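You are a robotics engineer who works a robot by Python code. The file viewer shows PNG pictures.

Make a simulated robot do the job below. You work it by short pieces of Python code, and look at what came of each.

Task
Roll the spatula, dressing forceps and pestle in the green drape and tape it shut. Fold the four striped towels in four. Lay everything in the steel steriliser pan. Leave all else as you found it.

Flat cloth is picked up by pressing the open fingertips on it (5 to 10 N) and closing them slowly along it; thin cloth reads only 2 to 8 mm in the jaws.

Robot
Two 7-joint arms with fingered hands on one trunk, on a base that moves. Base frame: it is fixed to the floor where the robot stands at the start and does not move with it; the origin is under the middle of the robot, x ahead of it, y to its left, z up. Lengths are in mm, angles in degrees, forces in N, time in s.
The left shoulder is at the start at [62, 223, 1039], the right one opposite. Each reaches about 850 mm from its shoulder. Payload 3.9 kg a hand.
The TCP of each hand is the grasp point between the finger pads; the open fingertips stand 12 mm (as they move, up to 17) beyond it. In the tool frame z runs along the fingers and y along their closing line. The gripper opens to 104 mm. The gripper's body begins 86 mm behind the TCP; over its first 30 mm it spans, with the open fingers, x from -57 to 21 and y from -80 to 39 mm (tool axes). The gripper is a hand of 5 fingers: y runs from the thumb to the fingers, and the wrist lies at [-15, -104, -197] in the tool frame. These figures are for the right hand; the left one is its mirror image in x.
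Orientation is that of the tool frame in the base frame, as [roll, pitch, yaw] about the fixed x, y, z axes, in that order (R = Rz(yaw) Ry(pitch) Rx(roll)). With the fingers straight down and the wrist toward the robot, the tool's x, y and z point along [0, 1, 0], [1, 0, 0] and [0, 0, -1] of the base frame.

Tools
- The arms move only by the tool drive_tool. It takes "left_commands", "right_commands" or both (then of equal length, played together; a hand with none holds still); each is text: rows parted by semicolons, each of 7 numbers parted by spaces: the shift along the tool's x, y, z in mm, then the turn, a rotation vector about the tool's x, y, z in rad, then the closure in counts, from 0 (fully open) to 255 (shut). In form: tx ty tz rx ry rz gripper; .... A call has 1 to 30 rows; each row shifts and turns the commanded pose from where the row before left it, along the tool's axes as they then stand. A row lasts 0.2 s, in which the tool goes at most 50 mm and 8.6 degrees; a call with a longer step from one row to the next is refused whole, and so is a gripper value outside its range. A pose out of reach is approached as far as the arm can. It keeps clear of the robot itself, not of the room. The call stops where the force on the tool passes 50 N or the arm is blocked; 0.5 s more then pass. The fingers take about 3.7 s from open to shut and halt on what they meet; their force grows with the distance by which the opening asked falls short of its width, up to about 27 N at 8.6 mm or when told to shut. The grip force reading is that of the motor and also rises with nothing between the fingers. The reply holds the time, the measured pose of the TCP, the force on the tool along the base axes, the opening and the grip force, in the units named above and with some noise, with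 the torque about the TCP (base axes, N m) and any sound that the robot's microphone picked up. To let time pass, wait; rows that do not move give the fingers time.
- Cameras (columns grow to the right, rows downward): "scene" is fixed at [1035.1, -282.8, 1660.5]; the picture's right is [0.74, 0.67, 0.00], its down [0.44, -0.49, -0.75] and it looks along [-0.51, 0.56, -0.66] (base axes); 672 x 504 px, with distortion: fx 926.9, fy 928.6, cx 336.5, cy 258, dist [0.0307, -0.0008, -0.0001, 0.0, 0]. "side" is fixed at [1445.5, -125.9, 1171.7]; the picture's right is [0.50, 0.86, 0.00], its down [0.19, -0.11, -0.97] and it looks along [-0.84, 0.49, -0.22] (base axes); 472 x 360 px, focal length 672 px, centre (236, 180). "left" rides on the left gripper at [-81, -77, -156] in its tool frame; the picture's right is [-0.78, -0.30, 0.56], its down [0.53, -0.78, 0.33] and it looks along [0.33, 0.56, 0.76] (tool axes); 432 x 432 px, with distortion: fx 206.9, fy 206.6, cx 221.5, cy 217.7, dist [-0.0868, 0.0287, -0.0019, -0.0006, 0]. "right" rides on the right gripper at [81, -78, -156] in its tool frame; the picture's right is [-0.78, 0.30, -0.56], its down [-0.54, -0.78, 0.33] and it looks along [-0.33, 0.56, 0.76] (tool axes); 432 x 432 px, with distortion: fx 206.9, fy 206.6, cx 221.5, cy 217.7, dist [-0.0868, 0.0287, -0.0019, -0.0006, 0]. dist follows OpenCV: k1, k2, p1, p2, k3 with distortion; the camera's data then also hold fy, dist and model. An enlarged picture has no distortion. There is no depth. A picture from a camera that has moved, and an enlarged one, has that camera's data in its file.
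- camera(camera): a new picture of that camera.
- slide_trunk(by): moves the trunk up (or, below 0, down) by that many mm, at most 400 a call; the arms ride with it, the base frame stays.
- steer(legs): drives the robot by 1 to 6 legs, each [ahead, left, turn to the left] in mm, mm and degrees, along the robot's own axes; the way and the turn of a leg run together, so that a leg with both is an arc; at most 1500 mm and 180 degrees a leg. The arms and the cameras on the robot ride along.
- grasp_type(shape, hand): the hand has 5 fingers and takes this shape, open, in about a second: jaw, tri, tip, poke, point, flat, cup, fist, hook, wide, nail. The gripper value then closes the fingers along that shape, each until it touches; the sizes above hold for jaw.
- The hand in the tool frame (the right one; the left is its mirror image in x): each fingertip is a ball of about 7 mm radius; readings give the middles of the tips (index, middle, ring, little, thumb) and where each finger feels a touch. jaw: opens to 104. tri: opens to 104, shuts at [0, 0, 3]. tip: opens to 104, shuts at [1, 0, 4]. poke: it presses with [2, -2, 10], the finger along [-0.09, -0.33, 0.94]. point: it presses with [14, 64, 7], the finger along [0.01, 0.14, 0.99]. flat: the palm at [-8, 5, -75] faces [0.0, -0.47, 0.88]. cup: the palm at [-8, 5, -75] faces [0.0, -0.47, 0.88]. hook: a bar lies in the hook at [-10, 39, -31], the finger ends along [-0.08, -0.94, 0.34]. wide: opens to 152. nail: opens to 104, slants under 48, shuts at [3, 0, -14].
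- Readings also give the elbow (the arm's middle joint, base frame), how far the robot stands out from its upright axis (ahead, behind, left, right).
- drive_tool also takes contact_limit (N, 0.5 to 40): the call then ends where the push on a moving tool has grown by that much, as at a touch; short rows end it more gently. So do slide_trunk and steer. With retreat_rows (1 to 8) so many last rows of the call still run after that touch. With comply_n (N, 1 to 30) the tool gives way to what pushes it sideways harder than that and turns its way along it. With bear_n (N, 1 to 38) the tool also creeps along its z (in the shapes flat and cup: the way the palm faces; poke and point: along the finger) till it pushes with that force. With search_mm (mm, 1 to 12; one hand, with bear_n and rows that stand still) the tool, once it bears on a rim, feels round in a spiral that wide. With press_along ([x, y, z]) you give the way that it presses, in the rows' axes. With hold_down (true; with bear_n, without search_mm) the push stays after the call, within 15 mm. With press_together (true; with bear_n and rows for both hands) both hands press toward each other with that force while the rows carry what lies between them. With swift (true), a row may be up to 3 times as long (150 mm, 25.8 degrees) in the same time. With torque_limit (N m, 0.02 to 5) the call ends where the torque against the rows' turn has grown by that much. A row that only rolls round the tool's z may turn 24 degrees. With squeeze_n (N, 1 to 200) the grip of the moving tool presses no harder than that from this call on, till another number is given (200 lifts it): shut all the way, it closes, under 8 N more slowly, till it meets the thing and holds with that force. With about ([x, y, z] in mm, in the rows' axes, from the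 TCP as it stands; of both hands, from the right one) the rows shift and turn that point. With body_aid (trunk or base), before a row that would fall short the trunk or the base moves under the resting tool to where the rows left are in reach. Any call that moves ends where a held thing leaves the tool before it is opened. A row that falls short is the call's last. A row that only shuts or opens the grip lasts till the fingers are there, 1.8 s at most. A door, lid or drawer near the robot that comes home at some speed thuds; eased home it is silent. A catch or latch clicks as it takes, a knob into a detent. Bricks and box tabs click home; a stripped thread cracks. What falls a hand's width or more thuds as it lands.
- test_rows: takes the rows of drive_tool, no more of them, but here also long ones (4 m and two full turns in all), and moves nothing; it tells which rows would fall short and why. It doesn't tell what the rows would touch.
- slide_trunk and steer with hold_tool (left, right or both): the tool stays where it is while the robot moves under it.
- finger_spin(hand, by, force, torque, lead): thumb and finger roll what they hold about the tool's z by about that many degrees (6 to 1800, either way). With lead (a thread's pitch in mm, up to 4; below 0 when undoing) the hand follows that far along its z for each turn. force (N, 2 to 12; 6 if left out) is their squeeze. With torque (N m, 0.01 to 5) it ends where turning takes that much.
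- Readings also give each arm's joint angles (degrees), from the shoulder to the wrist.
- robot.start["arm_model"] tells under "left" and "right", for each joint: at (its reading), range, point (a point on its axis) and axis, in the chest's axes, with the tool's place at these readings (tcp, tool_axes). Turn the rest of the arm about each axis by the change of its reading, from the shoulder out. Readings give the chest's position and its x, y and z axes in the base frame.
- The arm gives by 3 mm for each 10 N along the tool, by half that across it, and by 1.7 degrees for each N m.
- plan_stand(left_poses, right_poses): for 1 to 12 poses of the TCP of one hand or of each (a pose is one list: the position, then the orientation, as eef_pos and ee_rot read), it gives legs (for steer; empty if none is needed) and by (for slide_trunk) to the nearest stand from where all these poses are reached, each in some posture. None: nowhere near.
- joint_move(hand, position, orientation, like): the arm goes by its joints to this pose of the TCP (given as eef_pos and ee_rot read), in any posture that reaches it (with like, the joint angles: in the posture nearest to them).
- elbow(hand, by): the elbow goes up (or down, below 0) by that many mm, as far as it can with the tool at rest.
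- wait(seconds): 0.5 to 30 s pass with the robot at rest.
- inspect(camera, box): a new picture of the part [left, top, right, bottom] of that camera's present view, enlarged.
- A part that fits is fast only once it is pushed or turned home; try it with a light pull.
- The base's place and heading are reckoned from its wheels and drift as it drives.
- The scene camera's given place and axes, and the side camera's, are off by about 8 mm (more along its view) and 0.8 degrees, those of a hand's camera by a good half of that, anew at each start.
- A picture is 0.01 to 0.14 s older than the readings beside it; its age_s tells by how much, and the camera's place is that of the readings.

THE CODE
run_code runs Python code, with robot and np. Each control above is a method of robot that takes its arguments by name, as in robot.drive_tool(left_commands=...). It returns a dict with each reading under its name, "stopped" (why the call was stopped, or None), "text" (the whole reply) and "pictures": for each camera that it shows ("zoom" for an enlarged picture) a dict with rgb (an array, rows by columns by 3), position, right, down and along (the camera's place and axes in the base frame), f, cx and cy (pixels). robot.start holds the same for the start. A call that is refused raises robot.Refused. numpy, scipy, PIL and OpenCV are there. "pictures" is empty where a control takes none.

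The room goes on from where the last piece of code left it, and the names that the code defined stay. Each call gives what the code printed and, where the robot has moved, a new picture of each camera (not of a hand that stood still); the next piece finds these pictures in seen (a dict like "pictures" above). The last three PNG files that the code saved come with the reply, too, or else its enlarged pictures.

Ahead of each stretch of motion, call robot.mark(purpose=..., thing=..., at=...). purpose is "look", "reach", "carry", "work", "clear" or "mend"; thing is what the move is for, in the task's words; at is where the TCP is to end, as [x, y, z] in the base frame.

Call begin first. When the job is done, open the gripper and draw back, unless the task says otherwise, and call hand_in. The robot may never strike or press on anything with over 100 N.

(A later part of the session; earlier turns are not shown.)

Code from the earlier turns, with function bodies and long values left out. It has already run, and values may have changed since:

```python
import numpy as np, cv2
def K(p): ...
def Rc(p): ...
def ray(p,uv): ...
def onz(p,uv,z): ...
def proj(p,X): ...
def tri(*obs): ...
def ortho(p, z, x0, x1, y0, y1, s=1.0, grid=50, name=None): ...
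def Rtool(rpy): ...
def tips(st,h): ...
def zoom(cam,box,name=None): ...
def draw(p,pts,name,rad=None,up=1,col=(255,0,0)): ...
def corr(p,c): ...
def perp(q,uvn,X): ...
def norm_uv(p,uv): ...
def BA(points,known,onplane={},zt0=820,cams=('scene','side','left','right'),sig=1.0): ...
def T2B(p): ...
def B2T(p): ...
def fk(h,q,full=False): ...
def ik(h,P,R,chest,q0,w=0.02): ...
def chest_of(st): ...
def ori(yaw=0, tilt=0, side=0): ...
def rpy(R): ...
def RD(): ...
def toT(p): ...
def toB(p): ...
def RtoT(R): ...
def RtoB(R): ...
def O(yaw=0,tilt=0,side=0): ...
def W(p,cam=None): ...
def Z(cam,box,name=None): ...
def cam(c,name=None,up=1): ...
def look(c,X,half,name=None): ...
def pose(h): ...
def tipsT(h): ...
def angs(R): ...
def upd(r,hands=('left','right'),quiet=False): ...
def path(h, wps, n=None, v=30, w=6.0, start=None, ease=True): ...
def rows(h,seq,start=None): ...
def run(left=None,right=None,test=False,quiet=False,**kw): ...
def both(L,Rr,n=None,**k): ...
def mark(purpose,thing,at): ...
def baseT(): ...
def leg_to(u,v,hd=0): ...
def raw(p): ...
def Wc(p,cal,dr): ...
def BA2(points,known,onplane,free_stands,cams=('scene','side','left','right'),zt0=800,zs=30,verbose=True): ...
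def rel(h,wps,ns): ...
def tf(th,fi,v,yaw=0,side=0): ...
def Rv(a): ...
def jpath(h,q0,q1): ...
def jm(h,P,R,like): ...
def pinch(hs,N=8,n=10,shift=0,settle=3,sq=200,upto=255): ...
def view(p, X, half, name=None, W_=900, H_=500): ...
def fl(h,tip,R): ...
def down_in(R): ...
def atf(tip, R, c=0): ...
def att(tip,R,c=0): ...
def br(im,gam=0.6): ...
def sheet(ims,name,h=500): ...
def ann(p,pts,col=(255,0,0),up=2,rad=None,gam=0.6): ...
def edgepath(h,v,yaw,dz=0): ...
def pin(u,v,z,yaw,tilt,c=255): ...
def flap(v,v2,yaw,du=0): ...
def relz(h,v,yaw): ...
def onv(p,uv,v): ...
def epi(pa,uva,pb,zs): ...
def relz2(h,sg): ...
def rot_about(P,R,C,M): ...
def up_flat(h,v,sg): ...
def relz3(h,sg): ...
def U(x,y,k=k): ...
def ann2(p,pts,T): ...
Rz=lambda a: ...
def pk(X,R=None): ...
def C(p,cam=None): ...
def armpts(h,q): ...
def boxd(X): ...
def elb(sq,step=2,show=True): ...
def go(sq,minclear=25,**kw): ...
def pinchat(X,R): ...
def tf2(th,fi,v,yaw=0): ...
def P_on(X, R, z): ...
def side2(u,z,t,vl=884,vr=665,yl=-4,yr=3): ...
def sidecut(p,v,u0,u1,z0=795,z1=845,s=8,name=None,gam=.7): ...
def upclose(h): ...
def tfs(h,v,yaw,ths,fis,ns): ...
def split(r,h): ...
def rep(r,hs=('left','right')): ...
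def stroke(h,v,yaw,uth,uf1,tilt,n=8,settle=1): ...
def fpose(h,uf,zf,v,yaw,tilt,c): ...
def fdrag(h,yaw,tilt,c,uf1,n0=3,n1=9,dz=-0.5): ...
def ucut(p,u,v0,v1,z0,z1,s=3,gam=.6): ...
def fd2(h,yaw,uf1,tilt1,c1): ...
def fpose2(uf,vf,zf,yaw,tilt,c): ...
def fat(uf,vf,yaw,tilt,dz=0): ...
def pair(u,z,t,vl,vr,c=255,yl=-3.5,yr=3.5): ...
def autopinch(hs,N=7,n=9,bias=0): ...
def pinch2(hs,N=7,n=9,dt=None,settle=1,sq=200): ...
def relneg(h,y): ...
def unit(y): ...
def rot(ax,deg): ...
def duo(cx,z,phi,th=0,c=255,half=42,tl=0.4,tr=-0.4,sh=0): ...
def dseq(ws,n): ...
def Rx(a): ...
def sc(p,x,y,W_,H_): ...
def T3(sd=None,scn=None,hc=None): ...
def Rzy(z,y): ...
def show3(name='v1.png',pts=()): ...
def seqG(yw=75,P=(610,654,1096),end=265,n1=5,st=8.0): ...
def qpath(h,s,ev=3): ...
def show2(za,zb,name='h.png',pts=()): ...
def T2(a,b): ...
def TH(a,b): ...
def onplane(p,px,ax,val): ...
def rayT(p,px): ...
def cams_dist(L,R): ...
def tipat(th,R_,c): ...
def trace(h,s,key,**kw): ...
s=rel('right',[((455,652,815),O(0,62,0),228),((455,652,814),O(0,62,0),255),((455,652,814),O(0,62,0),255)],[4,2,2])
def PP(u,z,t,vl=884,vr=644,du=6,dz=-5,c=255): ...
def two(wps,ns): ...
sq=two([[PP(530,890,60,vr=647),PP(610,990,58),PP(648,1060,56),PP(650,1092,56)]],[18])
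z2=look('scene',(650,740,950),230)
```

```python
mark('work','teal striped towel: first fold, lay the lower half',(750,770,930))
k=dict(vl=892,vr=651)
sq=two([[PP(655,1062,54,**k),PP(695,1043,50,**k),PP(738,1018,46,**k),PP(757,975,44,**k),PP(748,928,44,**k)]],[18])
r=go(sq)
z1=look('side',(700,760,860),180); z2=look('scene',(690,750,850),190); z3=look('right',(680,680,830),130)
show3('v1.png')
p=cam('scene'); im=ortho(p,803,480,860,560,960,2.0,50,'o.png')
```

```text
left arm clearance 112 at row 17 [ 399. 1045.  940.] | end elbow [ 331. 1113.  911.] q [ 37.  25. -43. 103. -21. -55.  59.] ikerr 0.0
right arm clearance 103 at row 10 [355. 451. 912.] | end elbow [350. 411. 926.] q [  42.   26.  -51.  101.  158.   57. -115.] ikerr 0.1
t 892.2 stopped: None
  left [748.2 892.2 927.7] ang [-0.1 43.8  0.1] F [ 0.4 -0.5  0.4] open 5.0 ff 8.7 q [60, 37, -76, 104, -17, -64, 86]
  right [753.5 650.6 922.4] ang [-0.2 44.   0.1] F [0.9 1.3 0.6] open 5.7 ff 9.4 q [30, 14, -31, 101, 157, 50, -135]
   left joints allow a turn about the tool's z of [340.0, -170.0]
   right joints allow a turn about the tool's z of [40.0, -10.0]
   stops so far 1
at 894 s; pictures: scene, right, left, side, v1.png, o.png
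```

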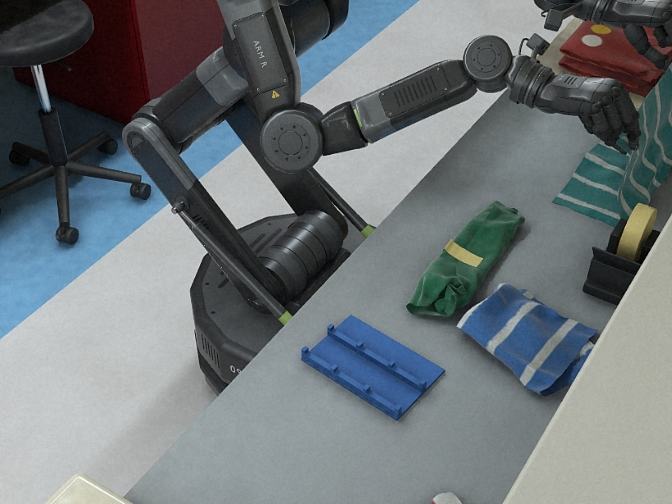

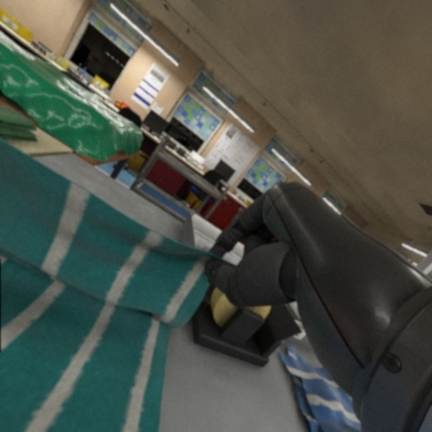

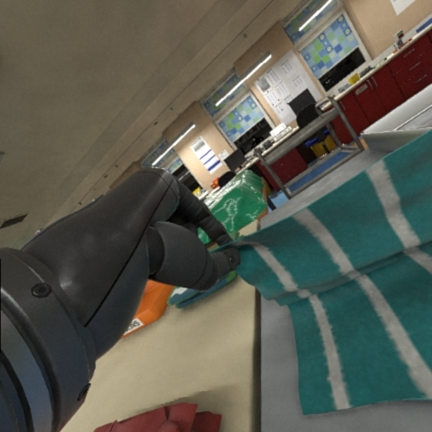

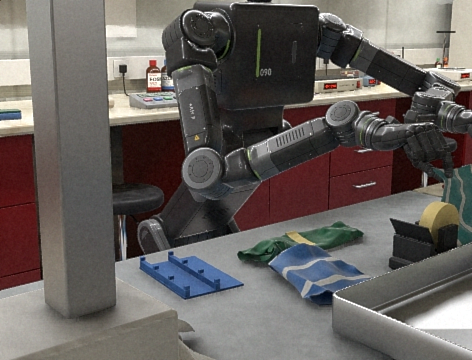

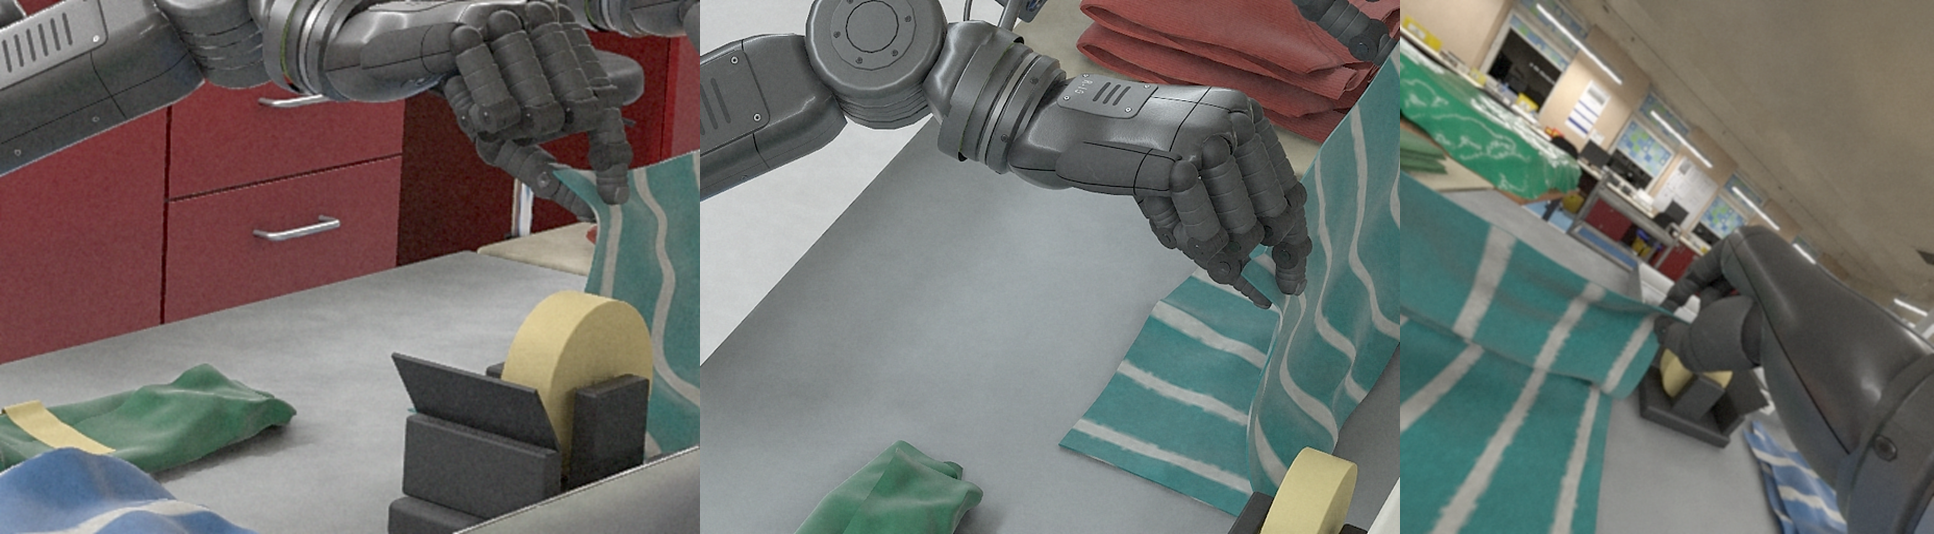

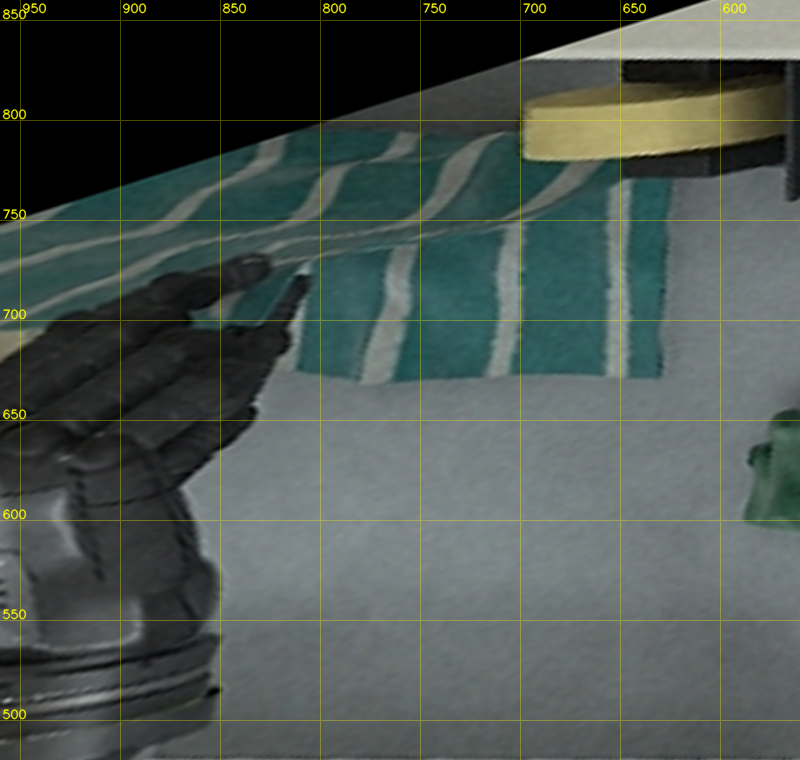

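```python
pl=cam('left'); print(onplane(pl,sc(pl,304,414,432,432),2,803).round(), onplane(pl,sc(pl,344,409,432,432),2,803).round())
mark('work','teal striped towel: first fold, edge to edge',(686,770,819))
k=dict(vl=890,vr=651,du=8,dz=0)
sq=two([[PP(715,880,44,**k),PP(690,842,44,**k),PP(683,820,44,**k)]],[11])
r=go(sq)
za=look('left',(700,860,810),90); zb=look('right',(700,680,810),90); show2(za,zb)
z1=look('side',(700,700,830),120); z2=look('scene',(720,740,810),150); z3=zb
show3('v1.png')
```

```text
[690. 902. 803.] [688. 871. 803.]
left arm clearance 40 at row 10 [471. 905. 889.] | end elbow [ 248. 1109.  866.] q [ 19.  24. -42. 103. -41. -47.  71.] ikerr 0.0
right arm clearance 39 at row 10 [479. 636. 889.] | end elbow [276. 412. 879.] q [  25.   26.  -50.  101.  139.   52. -104.] ikerr 0.0
t 901.1 stopped: None
  left [682.  889.7 819.6] ang [ 0.  43.9  0.1] F [ 0.1 -0.2  0.6] open 5.0 ff 8.6 q [46, 37, -81, 103, -35, -66, 98]
  right [690.6 650.7 820.6] ang [-0.2 44.   0.1] F [0.8 1.5 0.6] open 5.7 ff 8.5 q [13, 13, -30, 101, 139, 39, -123]
   left joints allow a turn about the tool's z of [120.0, -160.0]
   right joints allow a turn about the tool's z of [30.0, -300.0]
   stops so far 1
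at 903 s; pictures: scene, right, left, side, h.png, v1.png
```

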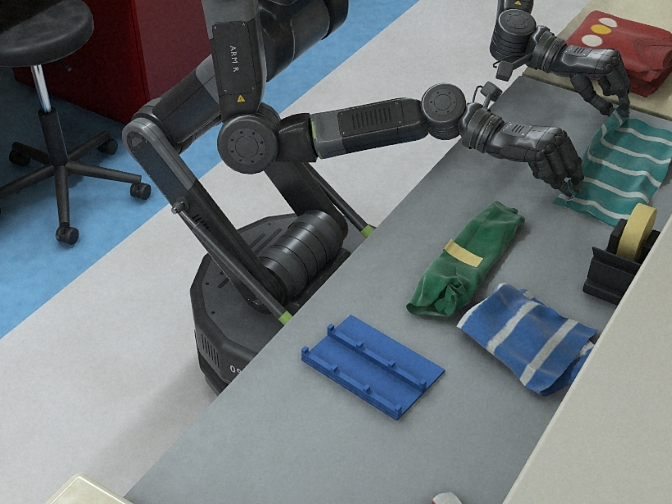

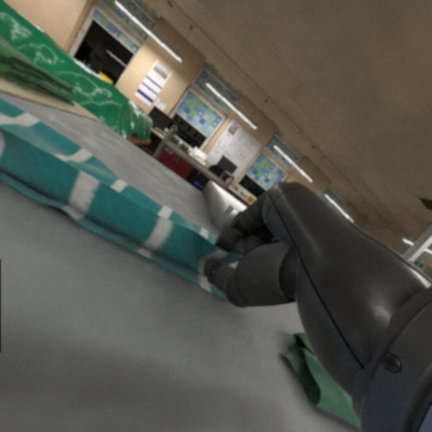

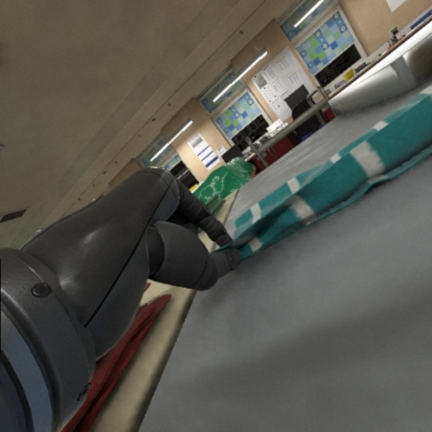

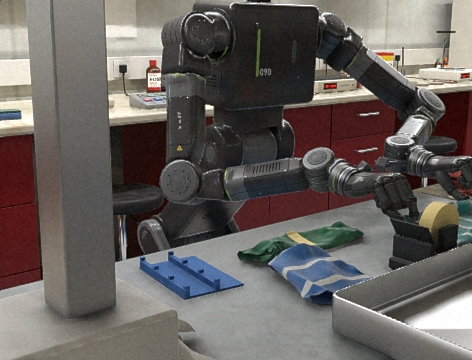

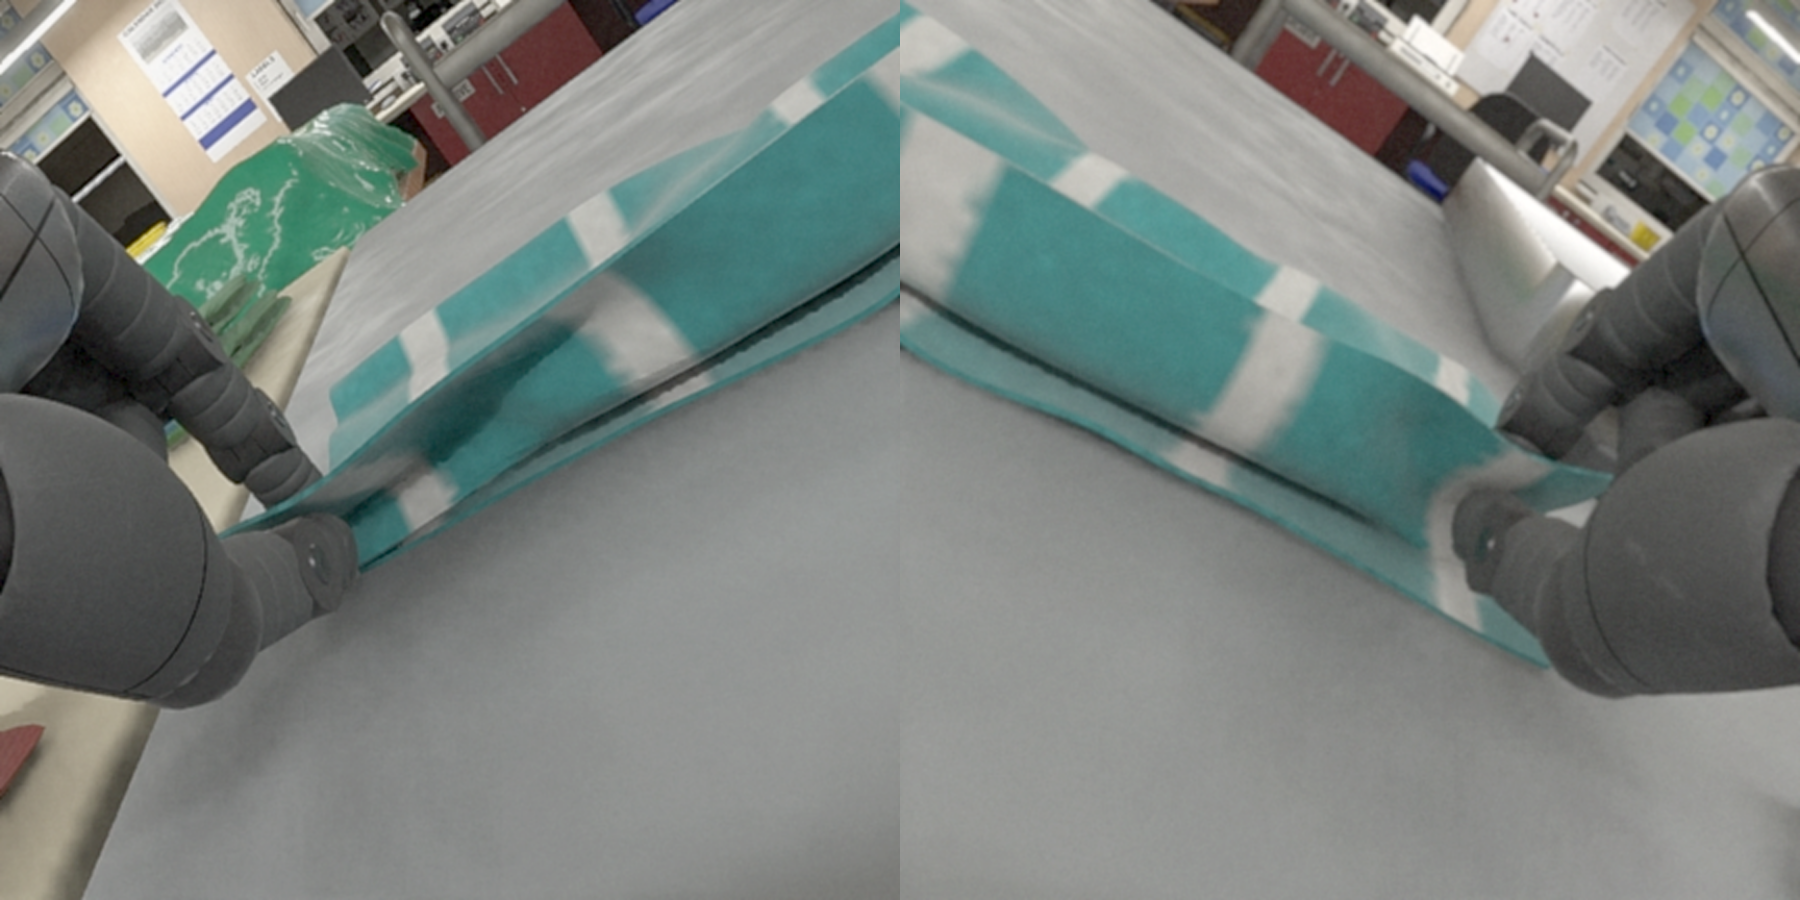

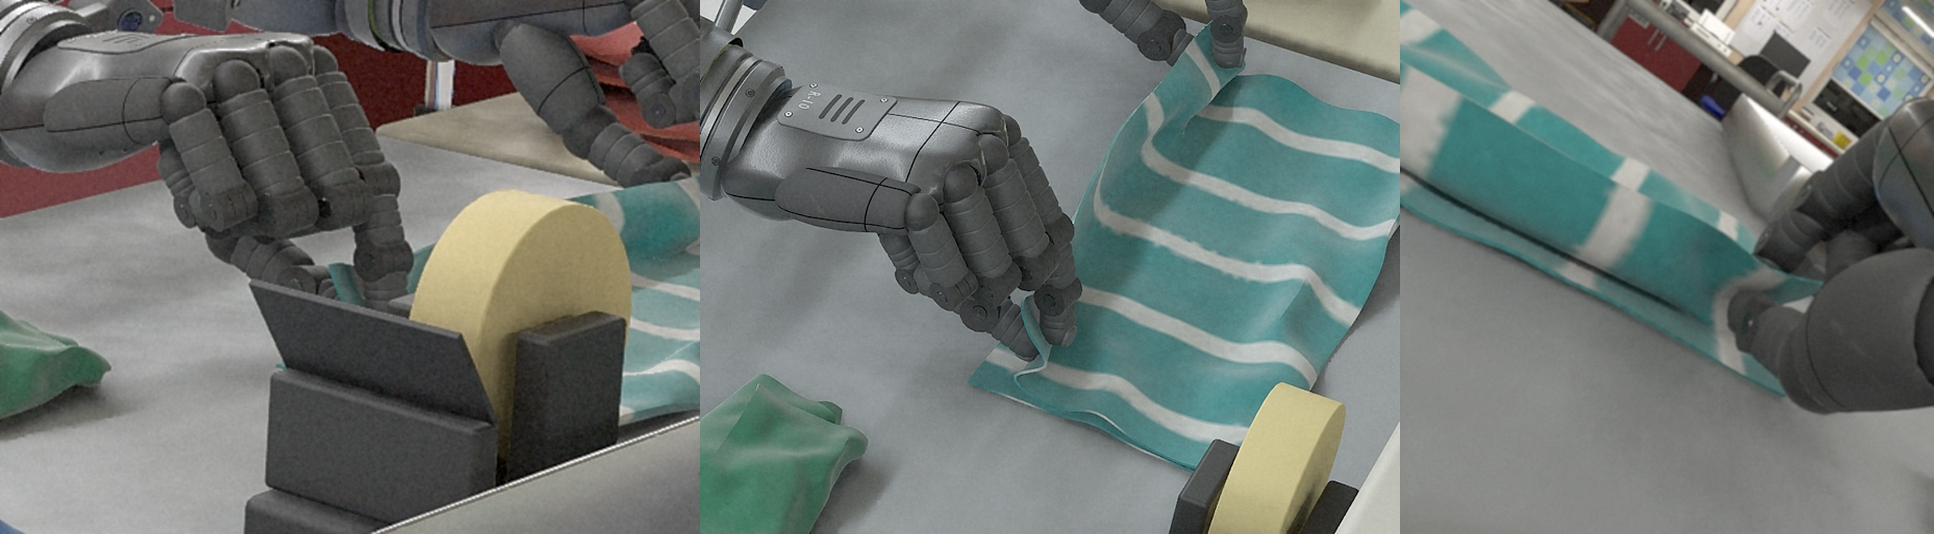

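```python
im=ortho(z2,804,620,860,580,960,3.0,20,'o.png')
for px in [(420,530),(690,395),(890,300),(362,570)]: print('L',onplane(za,sc(za,px[0],px[1],900,900),2,802).round())
for px in [(1545,665),(1460,615),(1200,478),(905,345)]: print('R',onplane(zb,sc(zb,px[0]-900,px[1],900,900),2,802).round())
```

```text
L [684. 870. 802.]
L [675. 814. 802.]
L [669. 782. 802.]
L [682. 884. 802.]
R [666. 632. 802.]
R [668. 653. 802.]
R [669. 707. 802.]
R [665. 754. 802.]
at 903 s; pictures: o.png
```

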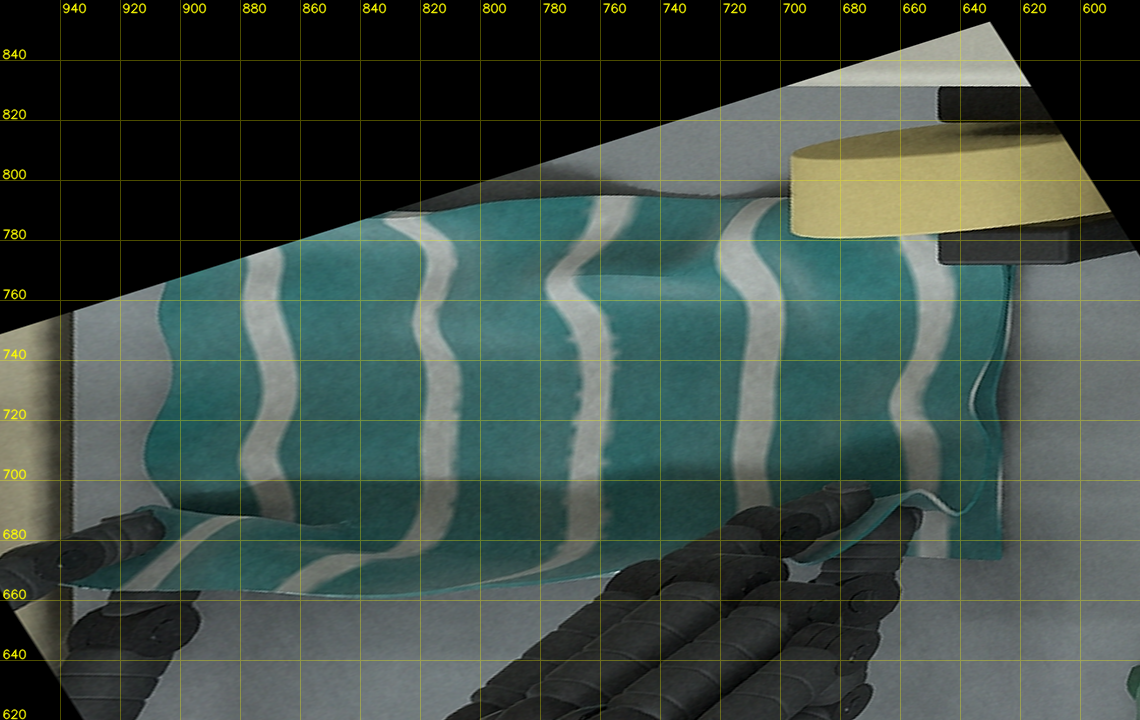

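```python
mark('work','teal striped towel: first fold, roll the fold to the middle',(696,770,819))
def arc(uc,rad,angs_,v,t): return [((uc-rad*np.cos(np.radians(a)),v,806+rad*np.sin(np.radians(a))),O(0,t,0),255) for a in angs_]
L=rel('left',[arc(818,136,(25,55,80,98),889,42),arc(822,127,(75,50,25,7),888,44)],[10,11])
R=rel('right',[arc(803,122,(25,55,80,92),652,42),arc(806,116,(72,50,25,7.5),651,44)],[10,11])
r=go({'left':L,'right':R})
za=look('left',(700,860,810),90); zb=look('right',(700,680,810),90); show2(za,zb)
z2=look('scene',(720,740,810),150); im=ortho(z2,804,620,860,580,960,3.0,20,'o.png')
```

```text
left arm clearance 41 at row 20 [484. 903. 891.] | end elbow [ 260. 1106.  870.] q [ 21.  24. -43. 101. -41. -47.  71.] ikerr 0.0
right arm clearance 41 at row 20 [479. 636. 890.] | end elbow [276. 412. 879.] q [  25.   26.  -50.  101.  139.   52. -104.] ikerr 0.0
t 909.9 stopped: None
  left [695.8 888.5 822.1] ang [ 0.1 44.3 -0.1] F [ 0.2 -0.2  0.5] open 5.0 ff 9.2 q [47, 36, -80, 101, -35, -64, 98]
  right [691.3 651.1 821.5] ang [ 0.3 43.6 -0.1] F [1.2 1.2 0.6] open 5.7 ff 9.1 q [15, 16, -34, 102, 140, 43, -120]
   left joints allow a turn about the tool's z of [330.0, -160.0]
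   right joints allow a turn about the tool's z of [40.0, -300.0]
   stops so far 1
at 912 s; pictures: scene, left, side, h.png, o.png
```

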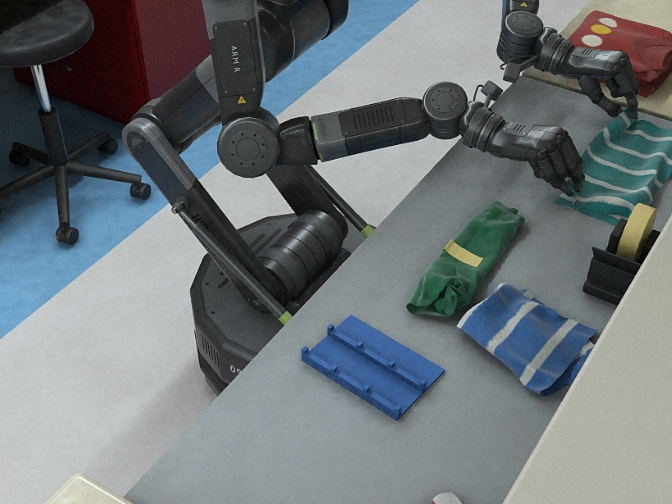

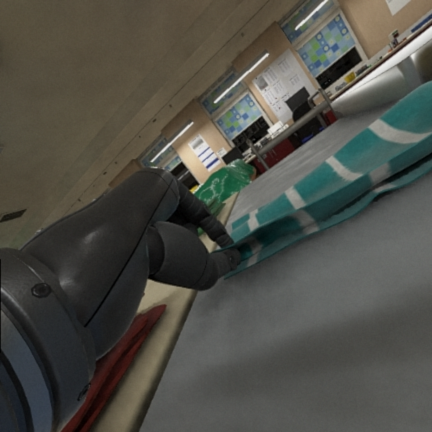

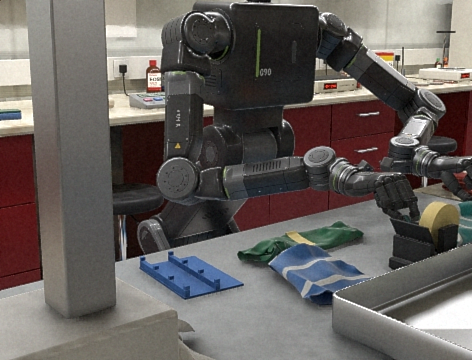

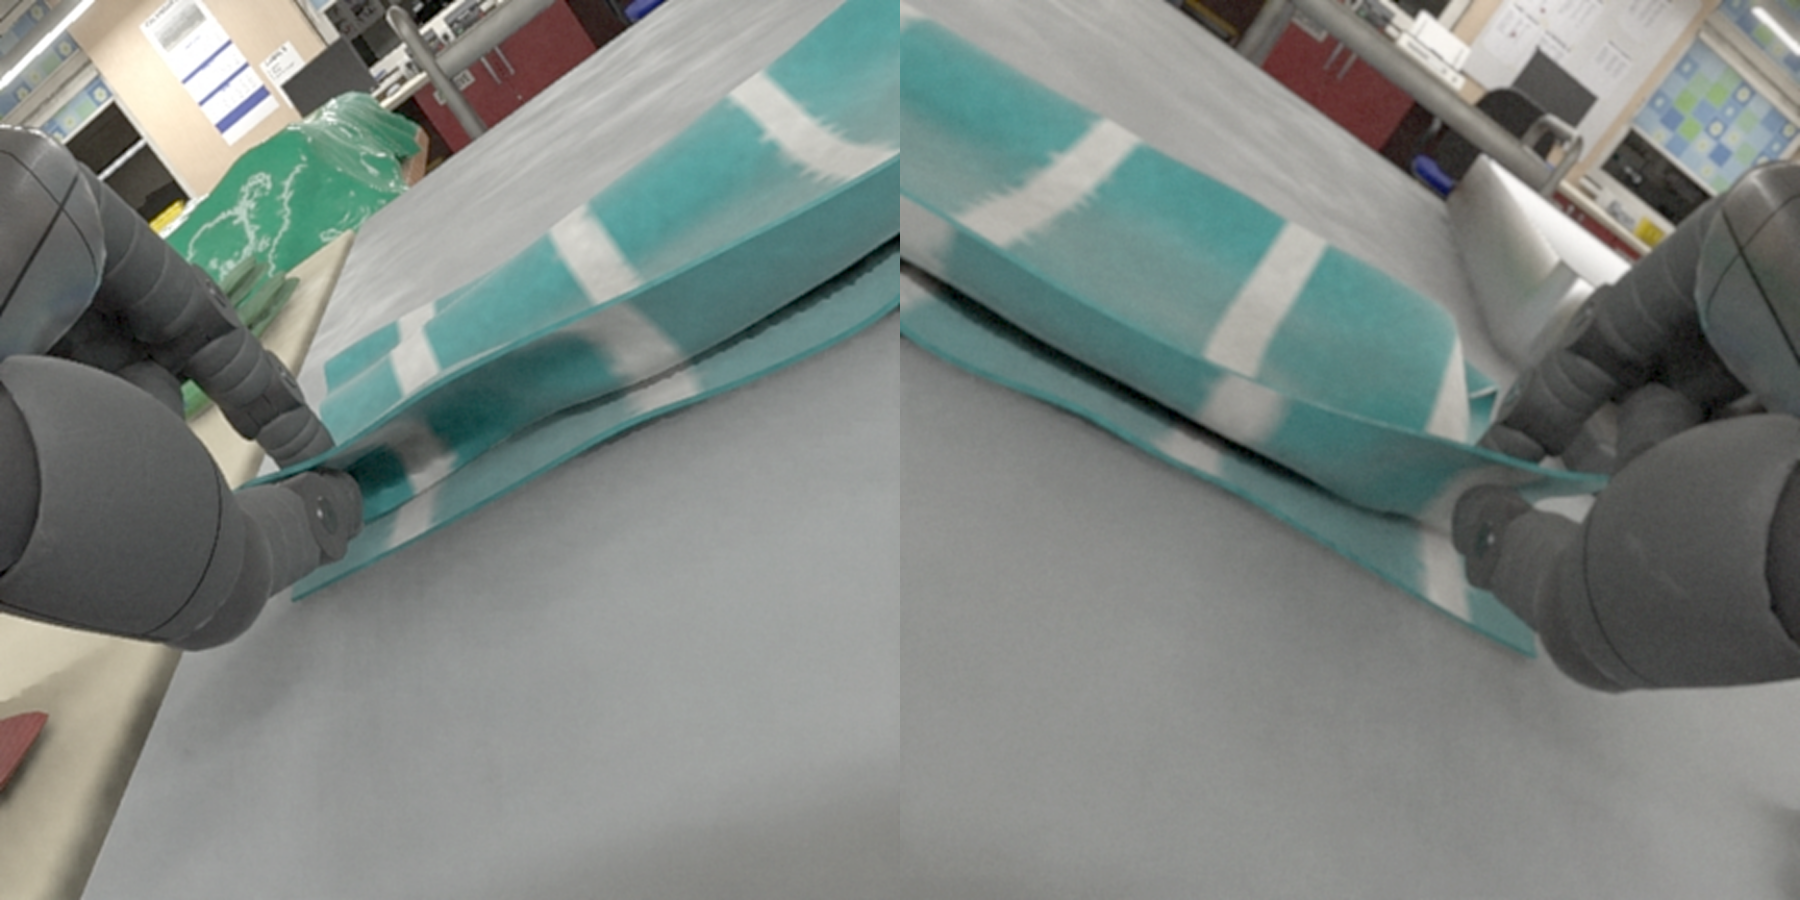

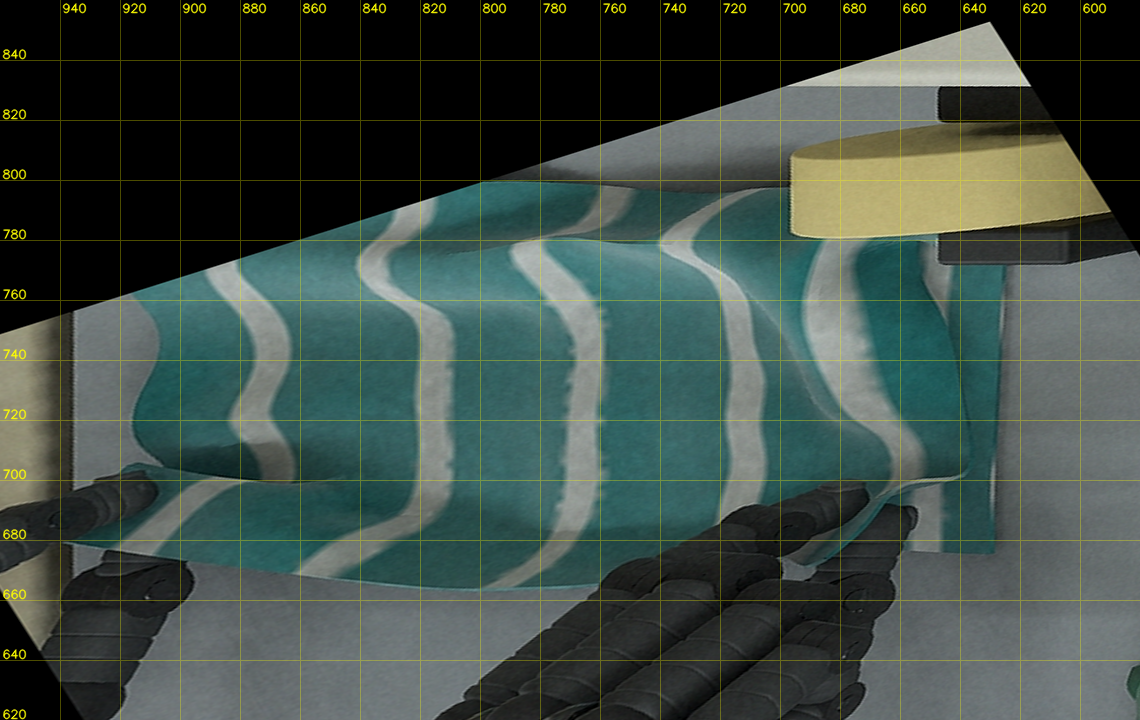

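```python
mark('clear','teal striped towel',(640,770,860))
sq={}
for h in ('left','right'):
    P,R_=pose(h)
    sq[h]=rel(h,[(P+[0,0,1],R_,215),[(P+[-22,0,2],R_,190),(P+[-45,0,10],O(0,42,0),160),(P+[-62,0,45],O(0,35,0),130)]],[3,7])
r=go(sq)
za=look('left',(720,840,810),110); zb=look('right',(720,700,810),110); show2(za,zb)
z2=look('scene',(720,740,810),150); im=ortho(z2,804,620,860,580,960,3.0,20,'o.png')
```

```text
left arm clearance 41 at row 0 [483. 904. 891.] | end elbow [ 237. 1106.  862.] q [ 16.  24. -37. 120. -23. -63.  50.] ikerr 0.0
right arm clearance 43 at row 0 [480. 635. 893.] | end elbow [272. 391. 888.] q [  25.   30.  -49.  120.  156.   69. -119.] ikerr 0.0
t 916.2 stopped: None
  left [635.5 888.5 866.9] ang [-0.2 34.8  0.2] F [ 0.  -0.4  0.3] open 50.5 ff 0.0 q [50, 42, -78, 120, -17, -76, 85]
  right [629.1 651.4 866.3] ang [ 0.1 35.3 -0. ] F [0.8 1.1 0. ] open 51.0 ff 0.0 q [14, 20, -36, 120, 155, 62, -133]
   left joints allow a turn about the tool's z of [90.0, -100.0]
   right joints allow a turn about the tool's z of [40.0, -10.0]
   stops so far 1
at 916 s; pictures: scene, right, left, side, h.png, o.png
```

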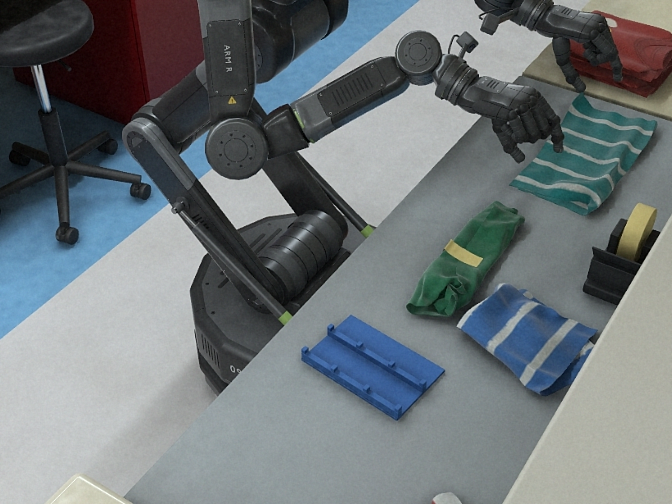

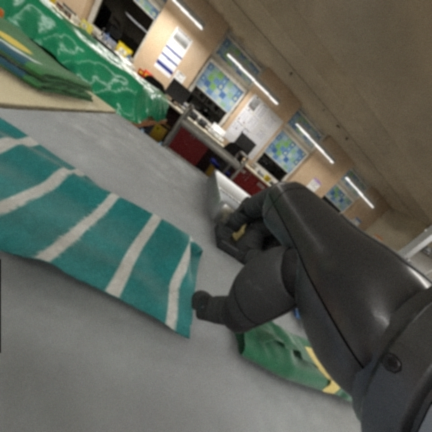

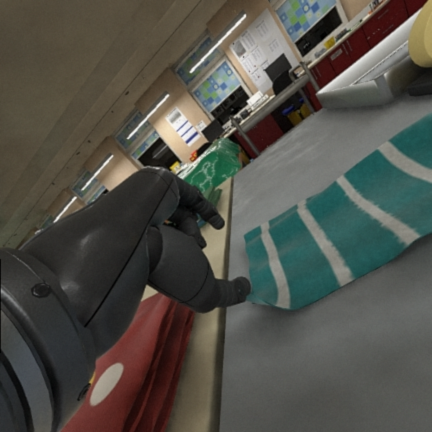

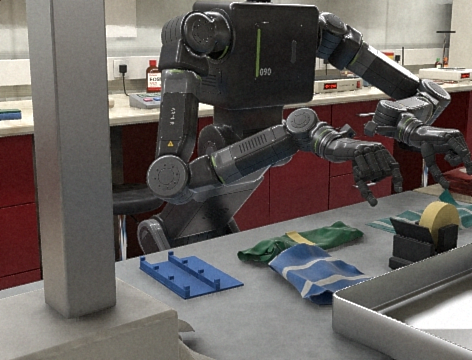

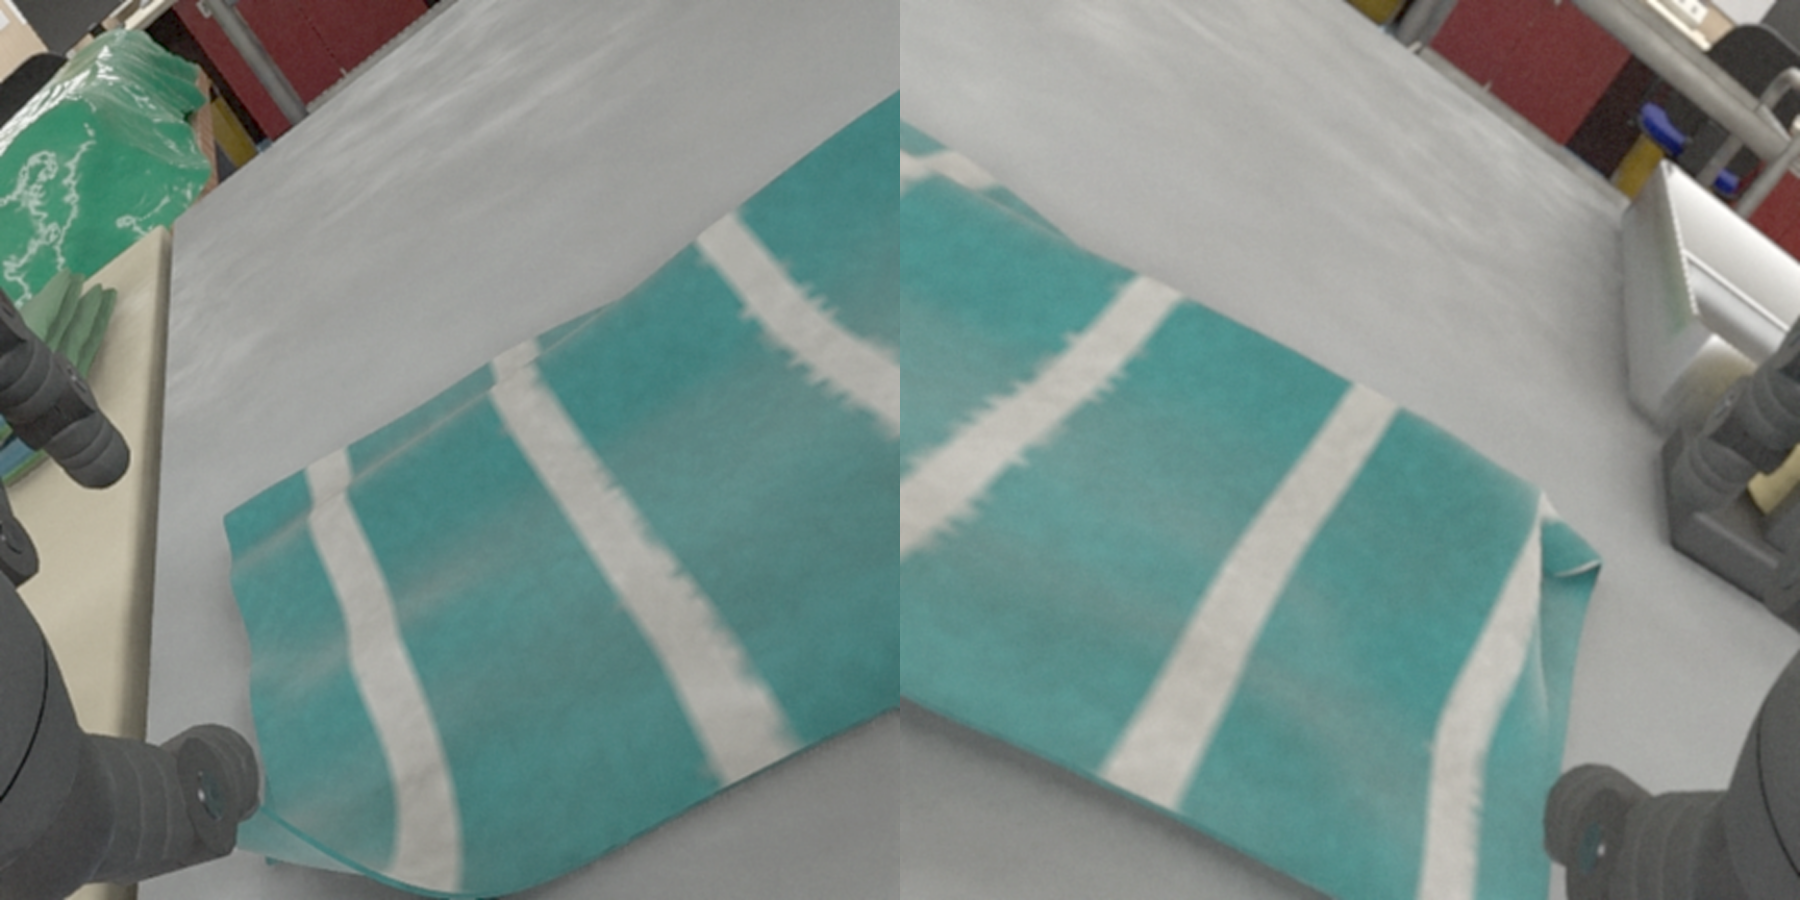

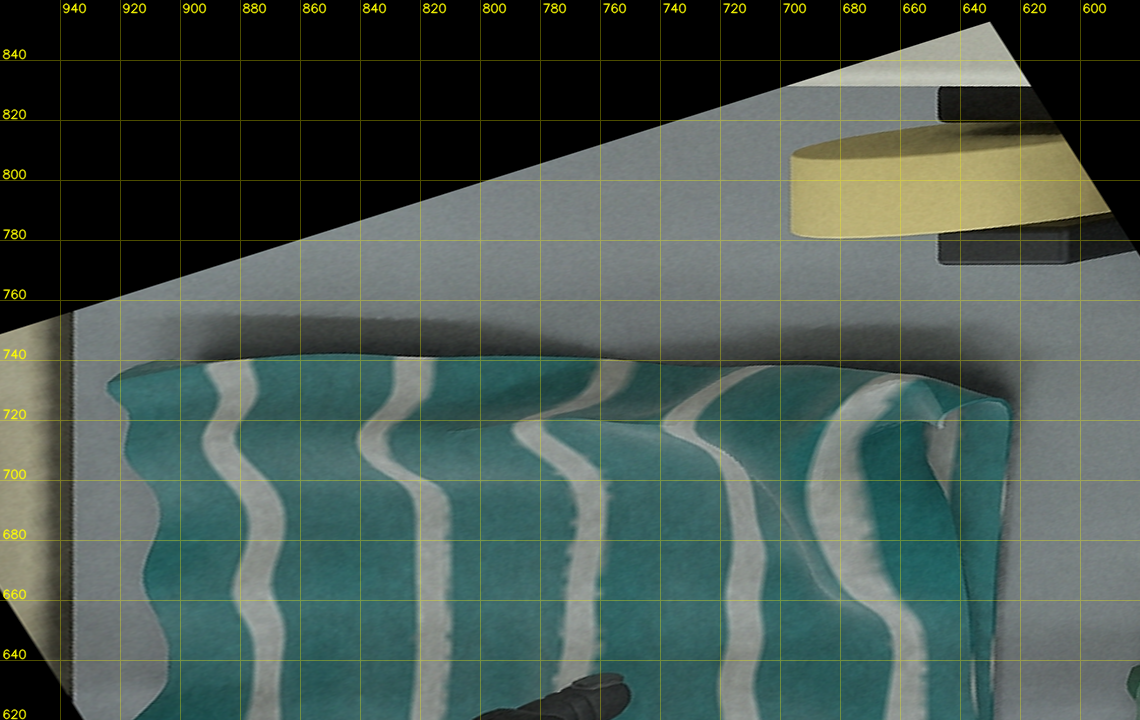

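```python
z1=look('side',(640,780,820),150); z2=look('scene',(660,770,810),180); z3=look('left',(610,880,820),70)
show3('v1.png')
im=ortho(z2,804,540,800,580,960,3.0,20,'o.png'); print(tipsT('left').round()[[0,4]],tipsT('right').round()[[0,4]])
```

```text
[[664. 889. 881.]
 [609. 889. 845.]] [[657. 651. 881.]
 [603. 652. 843.]]
at 916 s; pictures: v1.png, o.png
```

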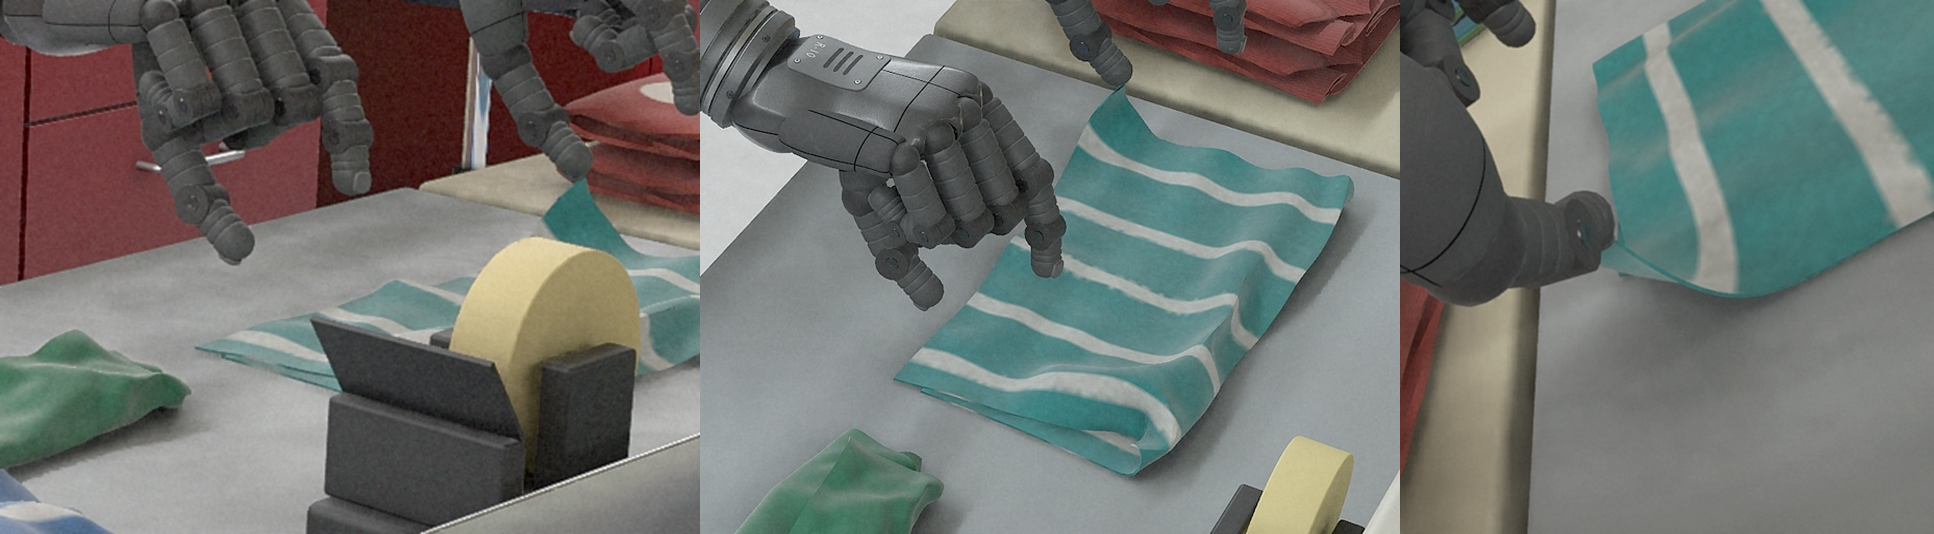

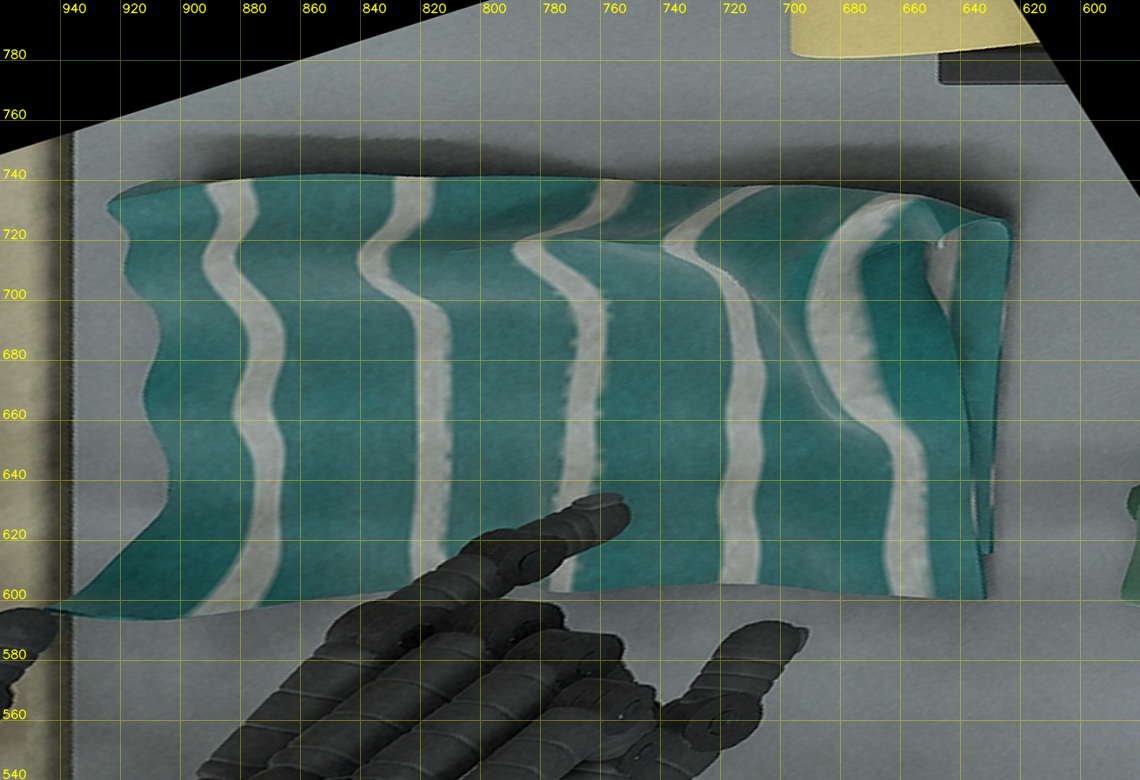

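```python
R=rel('right',[[((655,690,890),O(35,38,0),90),((690,745,890),O(70,22,0),40),((710,766,850),O(90,0,0),0),((710,766,822),O(90,0,0),0)]],[19])
print(cams_dist([(*pose('left'),0)]*len(R),R)); elb({'right':R}); qpath('right',R)
print(robot.test_rows(right_commands=rows('right',R))['text'][:500])
```

```text
80.0
right arm clearance 125 at row 0 [432. 631. 968.] | end elbow [ 459.  519. 1042.] q [ 71.   7. -66.  42.  93. -70. -65.] ikerr 0.5
right 0 [630. 653. 868.] [  28.   33.  -53.  120.  158.   68. -116.] 0.0
right 3 [643. 671. 884.] [ 68.  48. -96. 119. 164.  54. -86.] 0.0
right 6 [658. 694. 890.] [  89.   46. -118.  110.  151.   30.  -64.] 0.0
right 9 [676. 724. 890.] [  96.   38. -121.   96.  114.    5.  -25.] 0.1
right 12 [693. 748. 889.] [ 58.  24. -50.  77.  88. -56. -43.] 0.0
right 15 [708. 764. 866.] [ 71.  14. -63.  55.  94. -67. -56.] 0.0
right 18 [710. 766. 822.] [ 71.   7. -66.  42.  93. -70. -65.] 0.0
every row is in reach
right fingertips at the last pose, as now bent (base frame): [[570.0, 895.0, 817.0], [583.0, 862.0, 869.0], [600.0, 861.0, 877.0], [612.0, 862.0, 883.0], [580.0, 830.0, 818.0]]
at 916 s; pictures: scene, side
```

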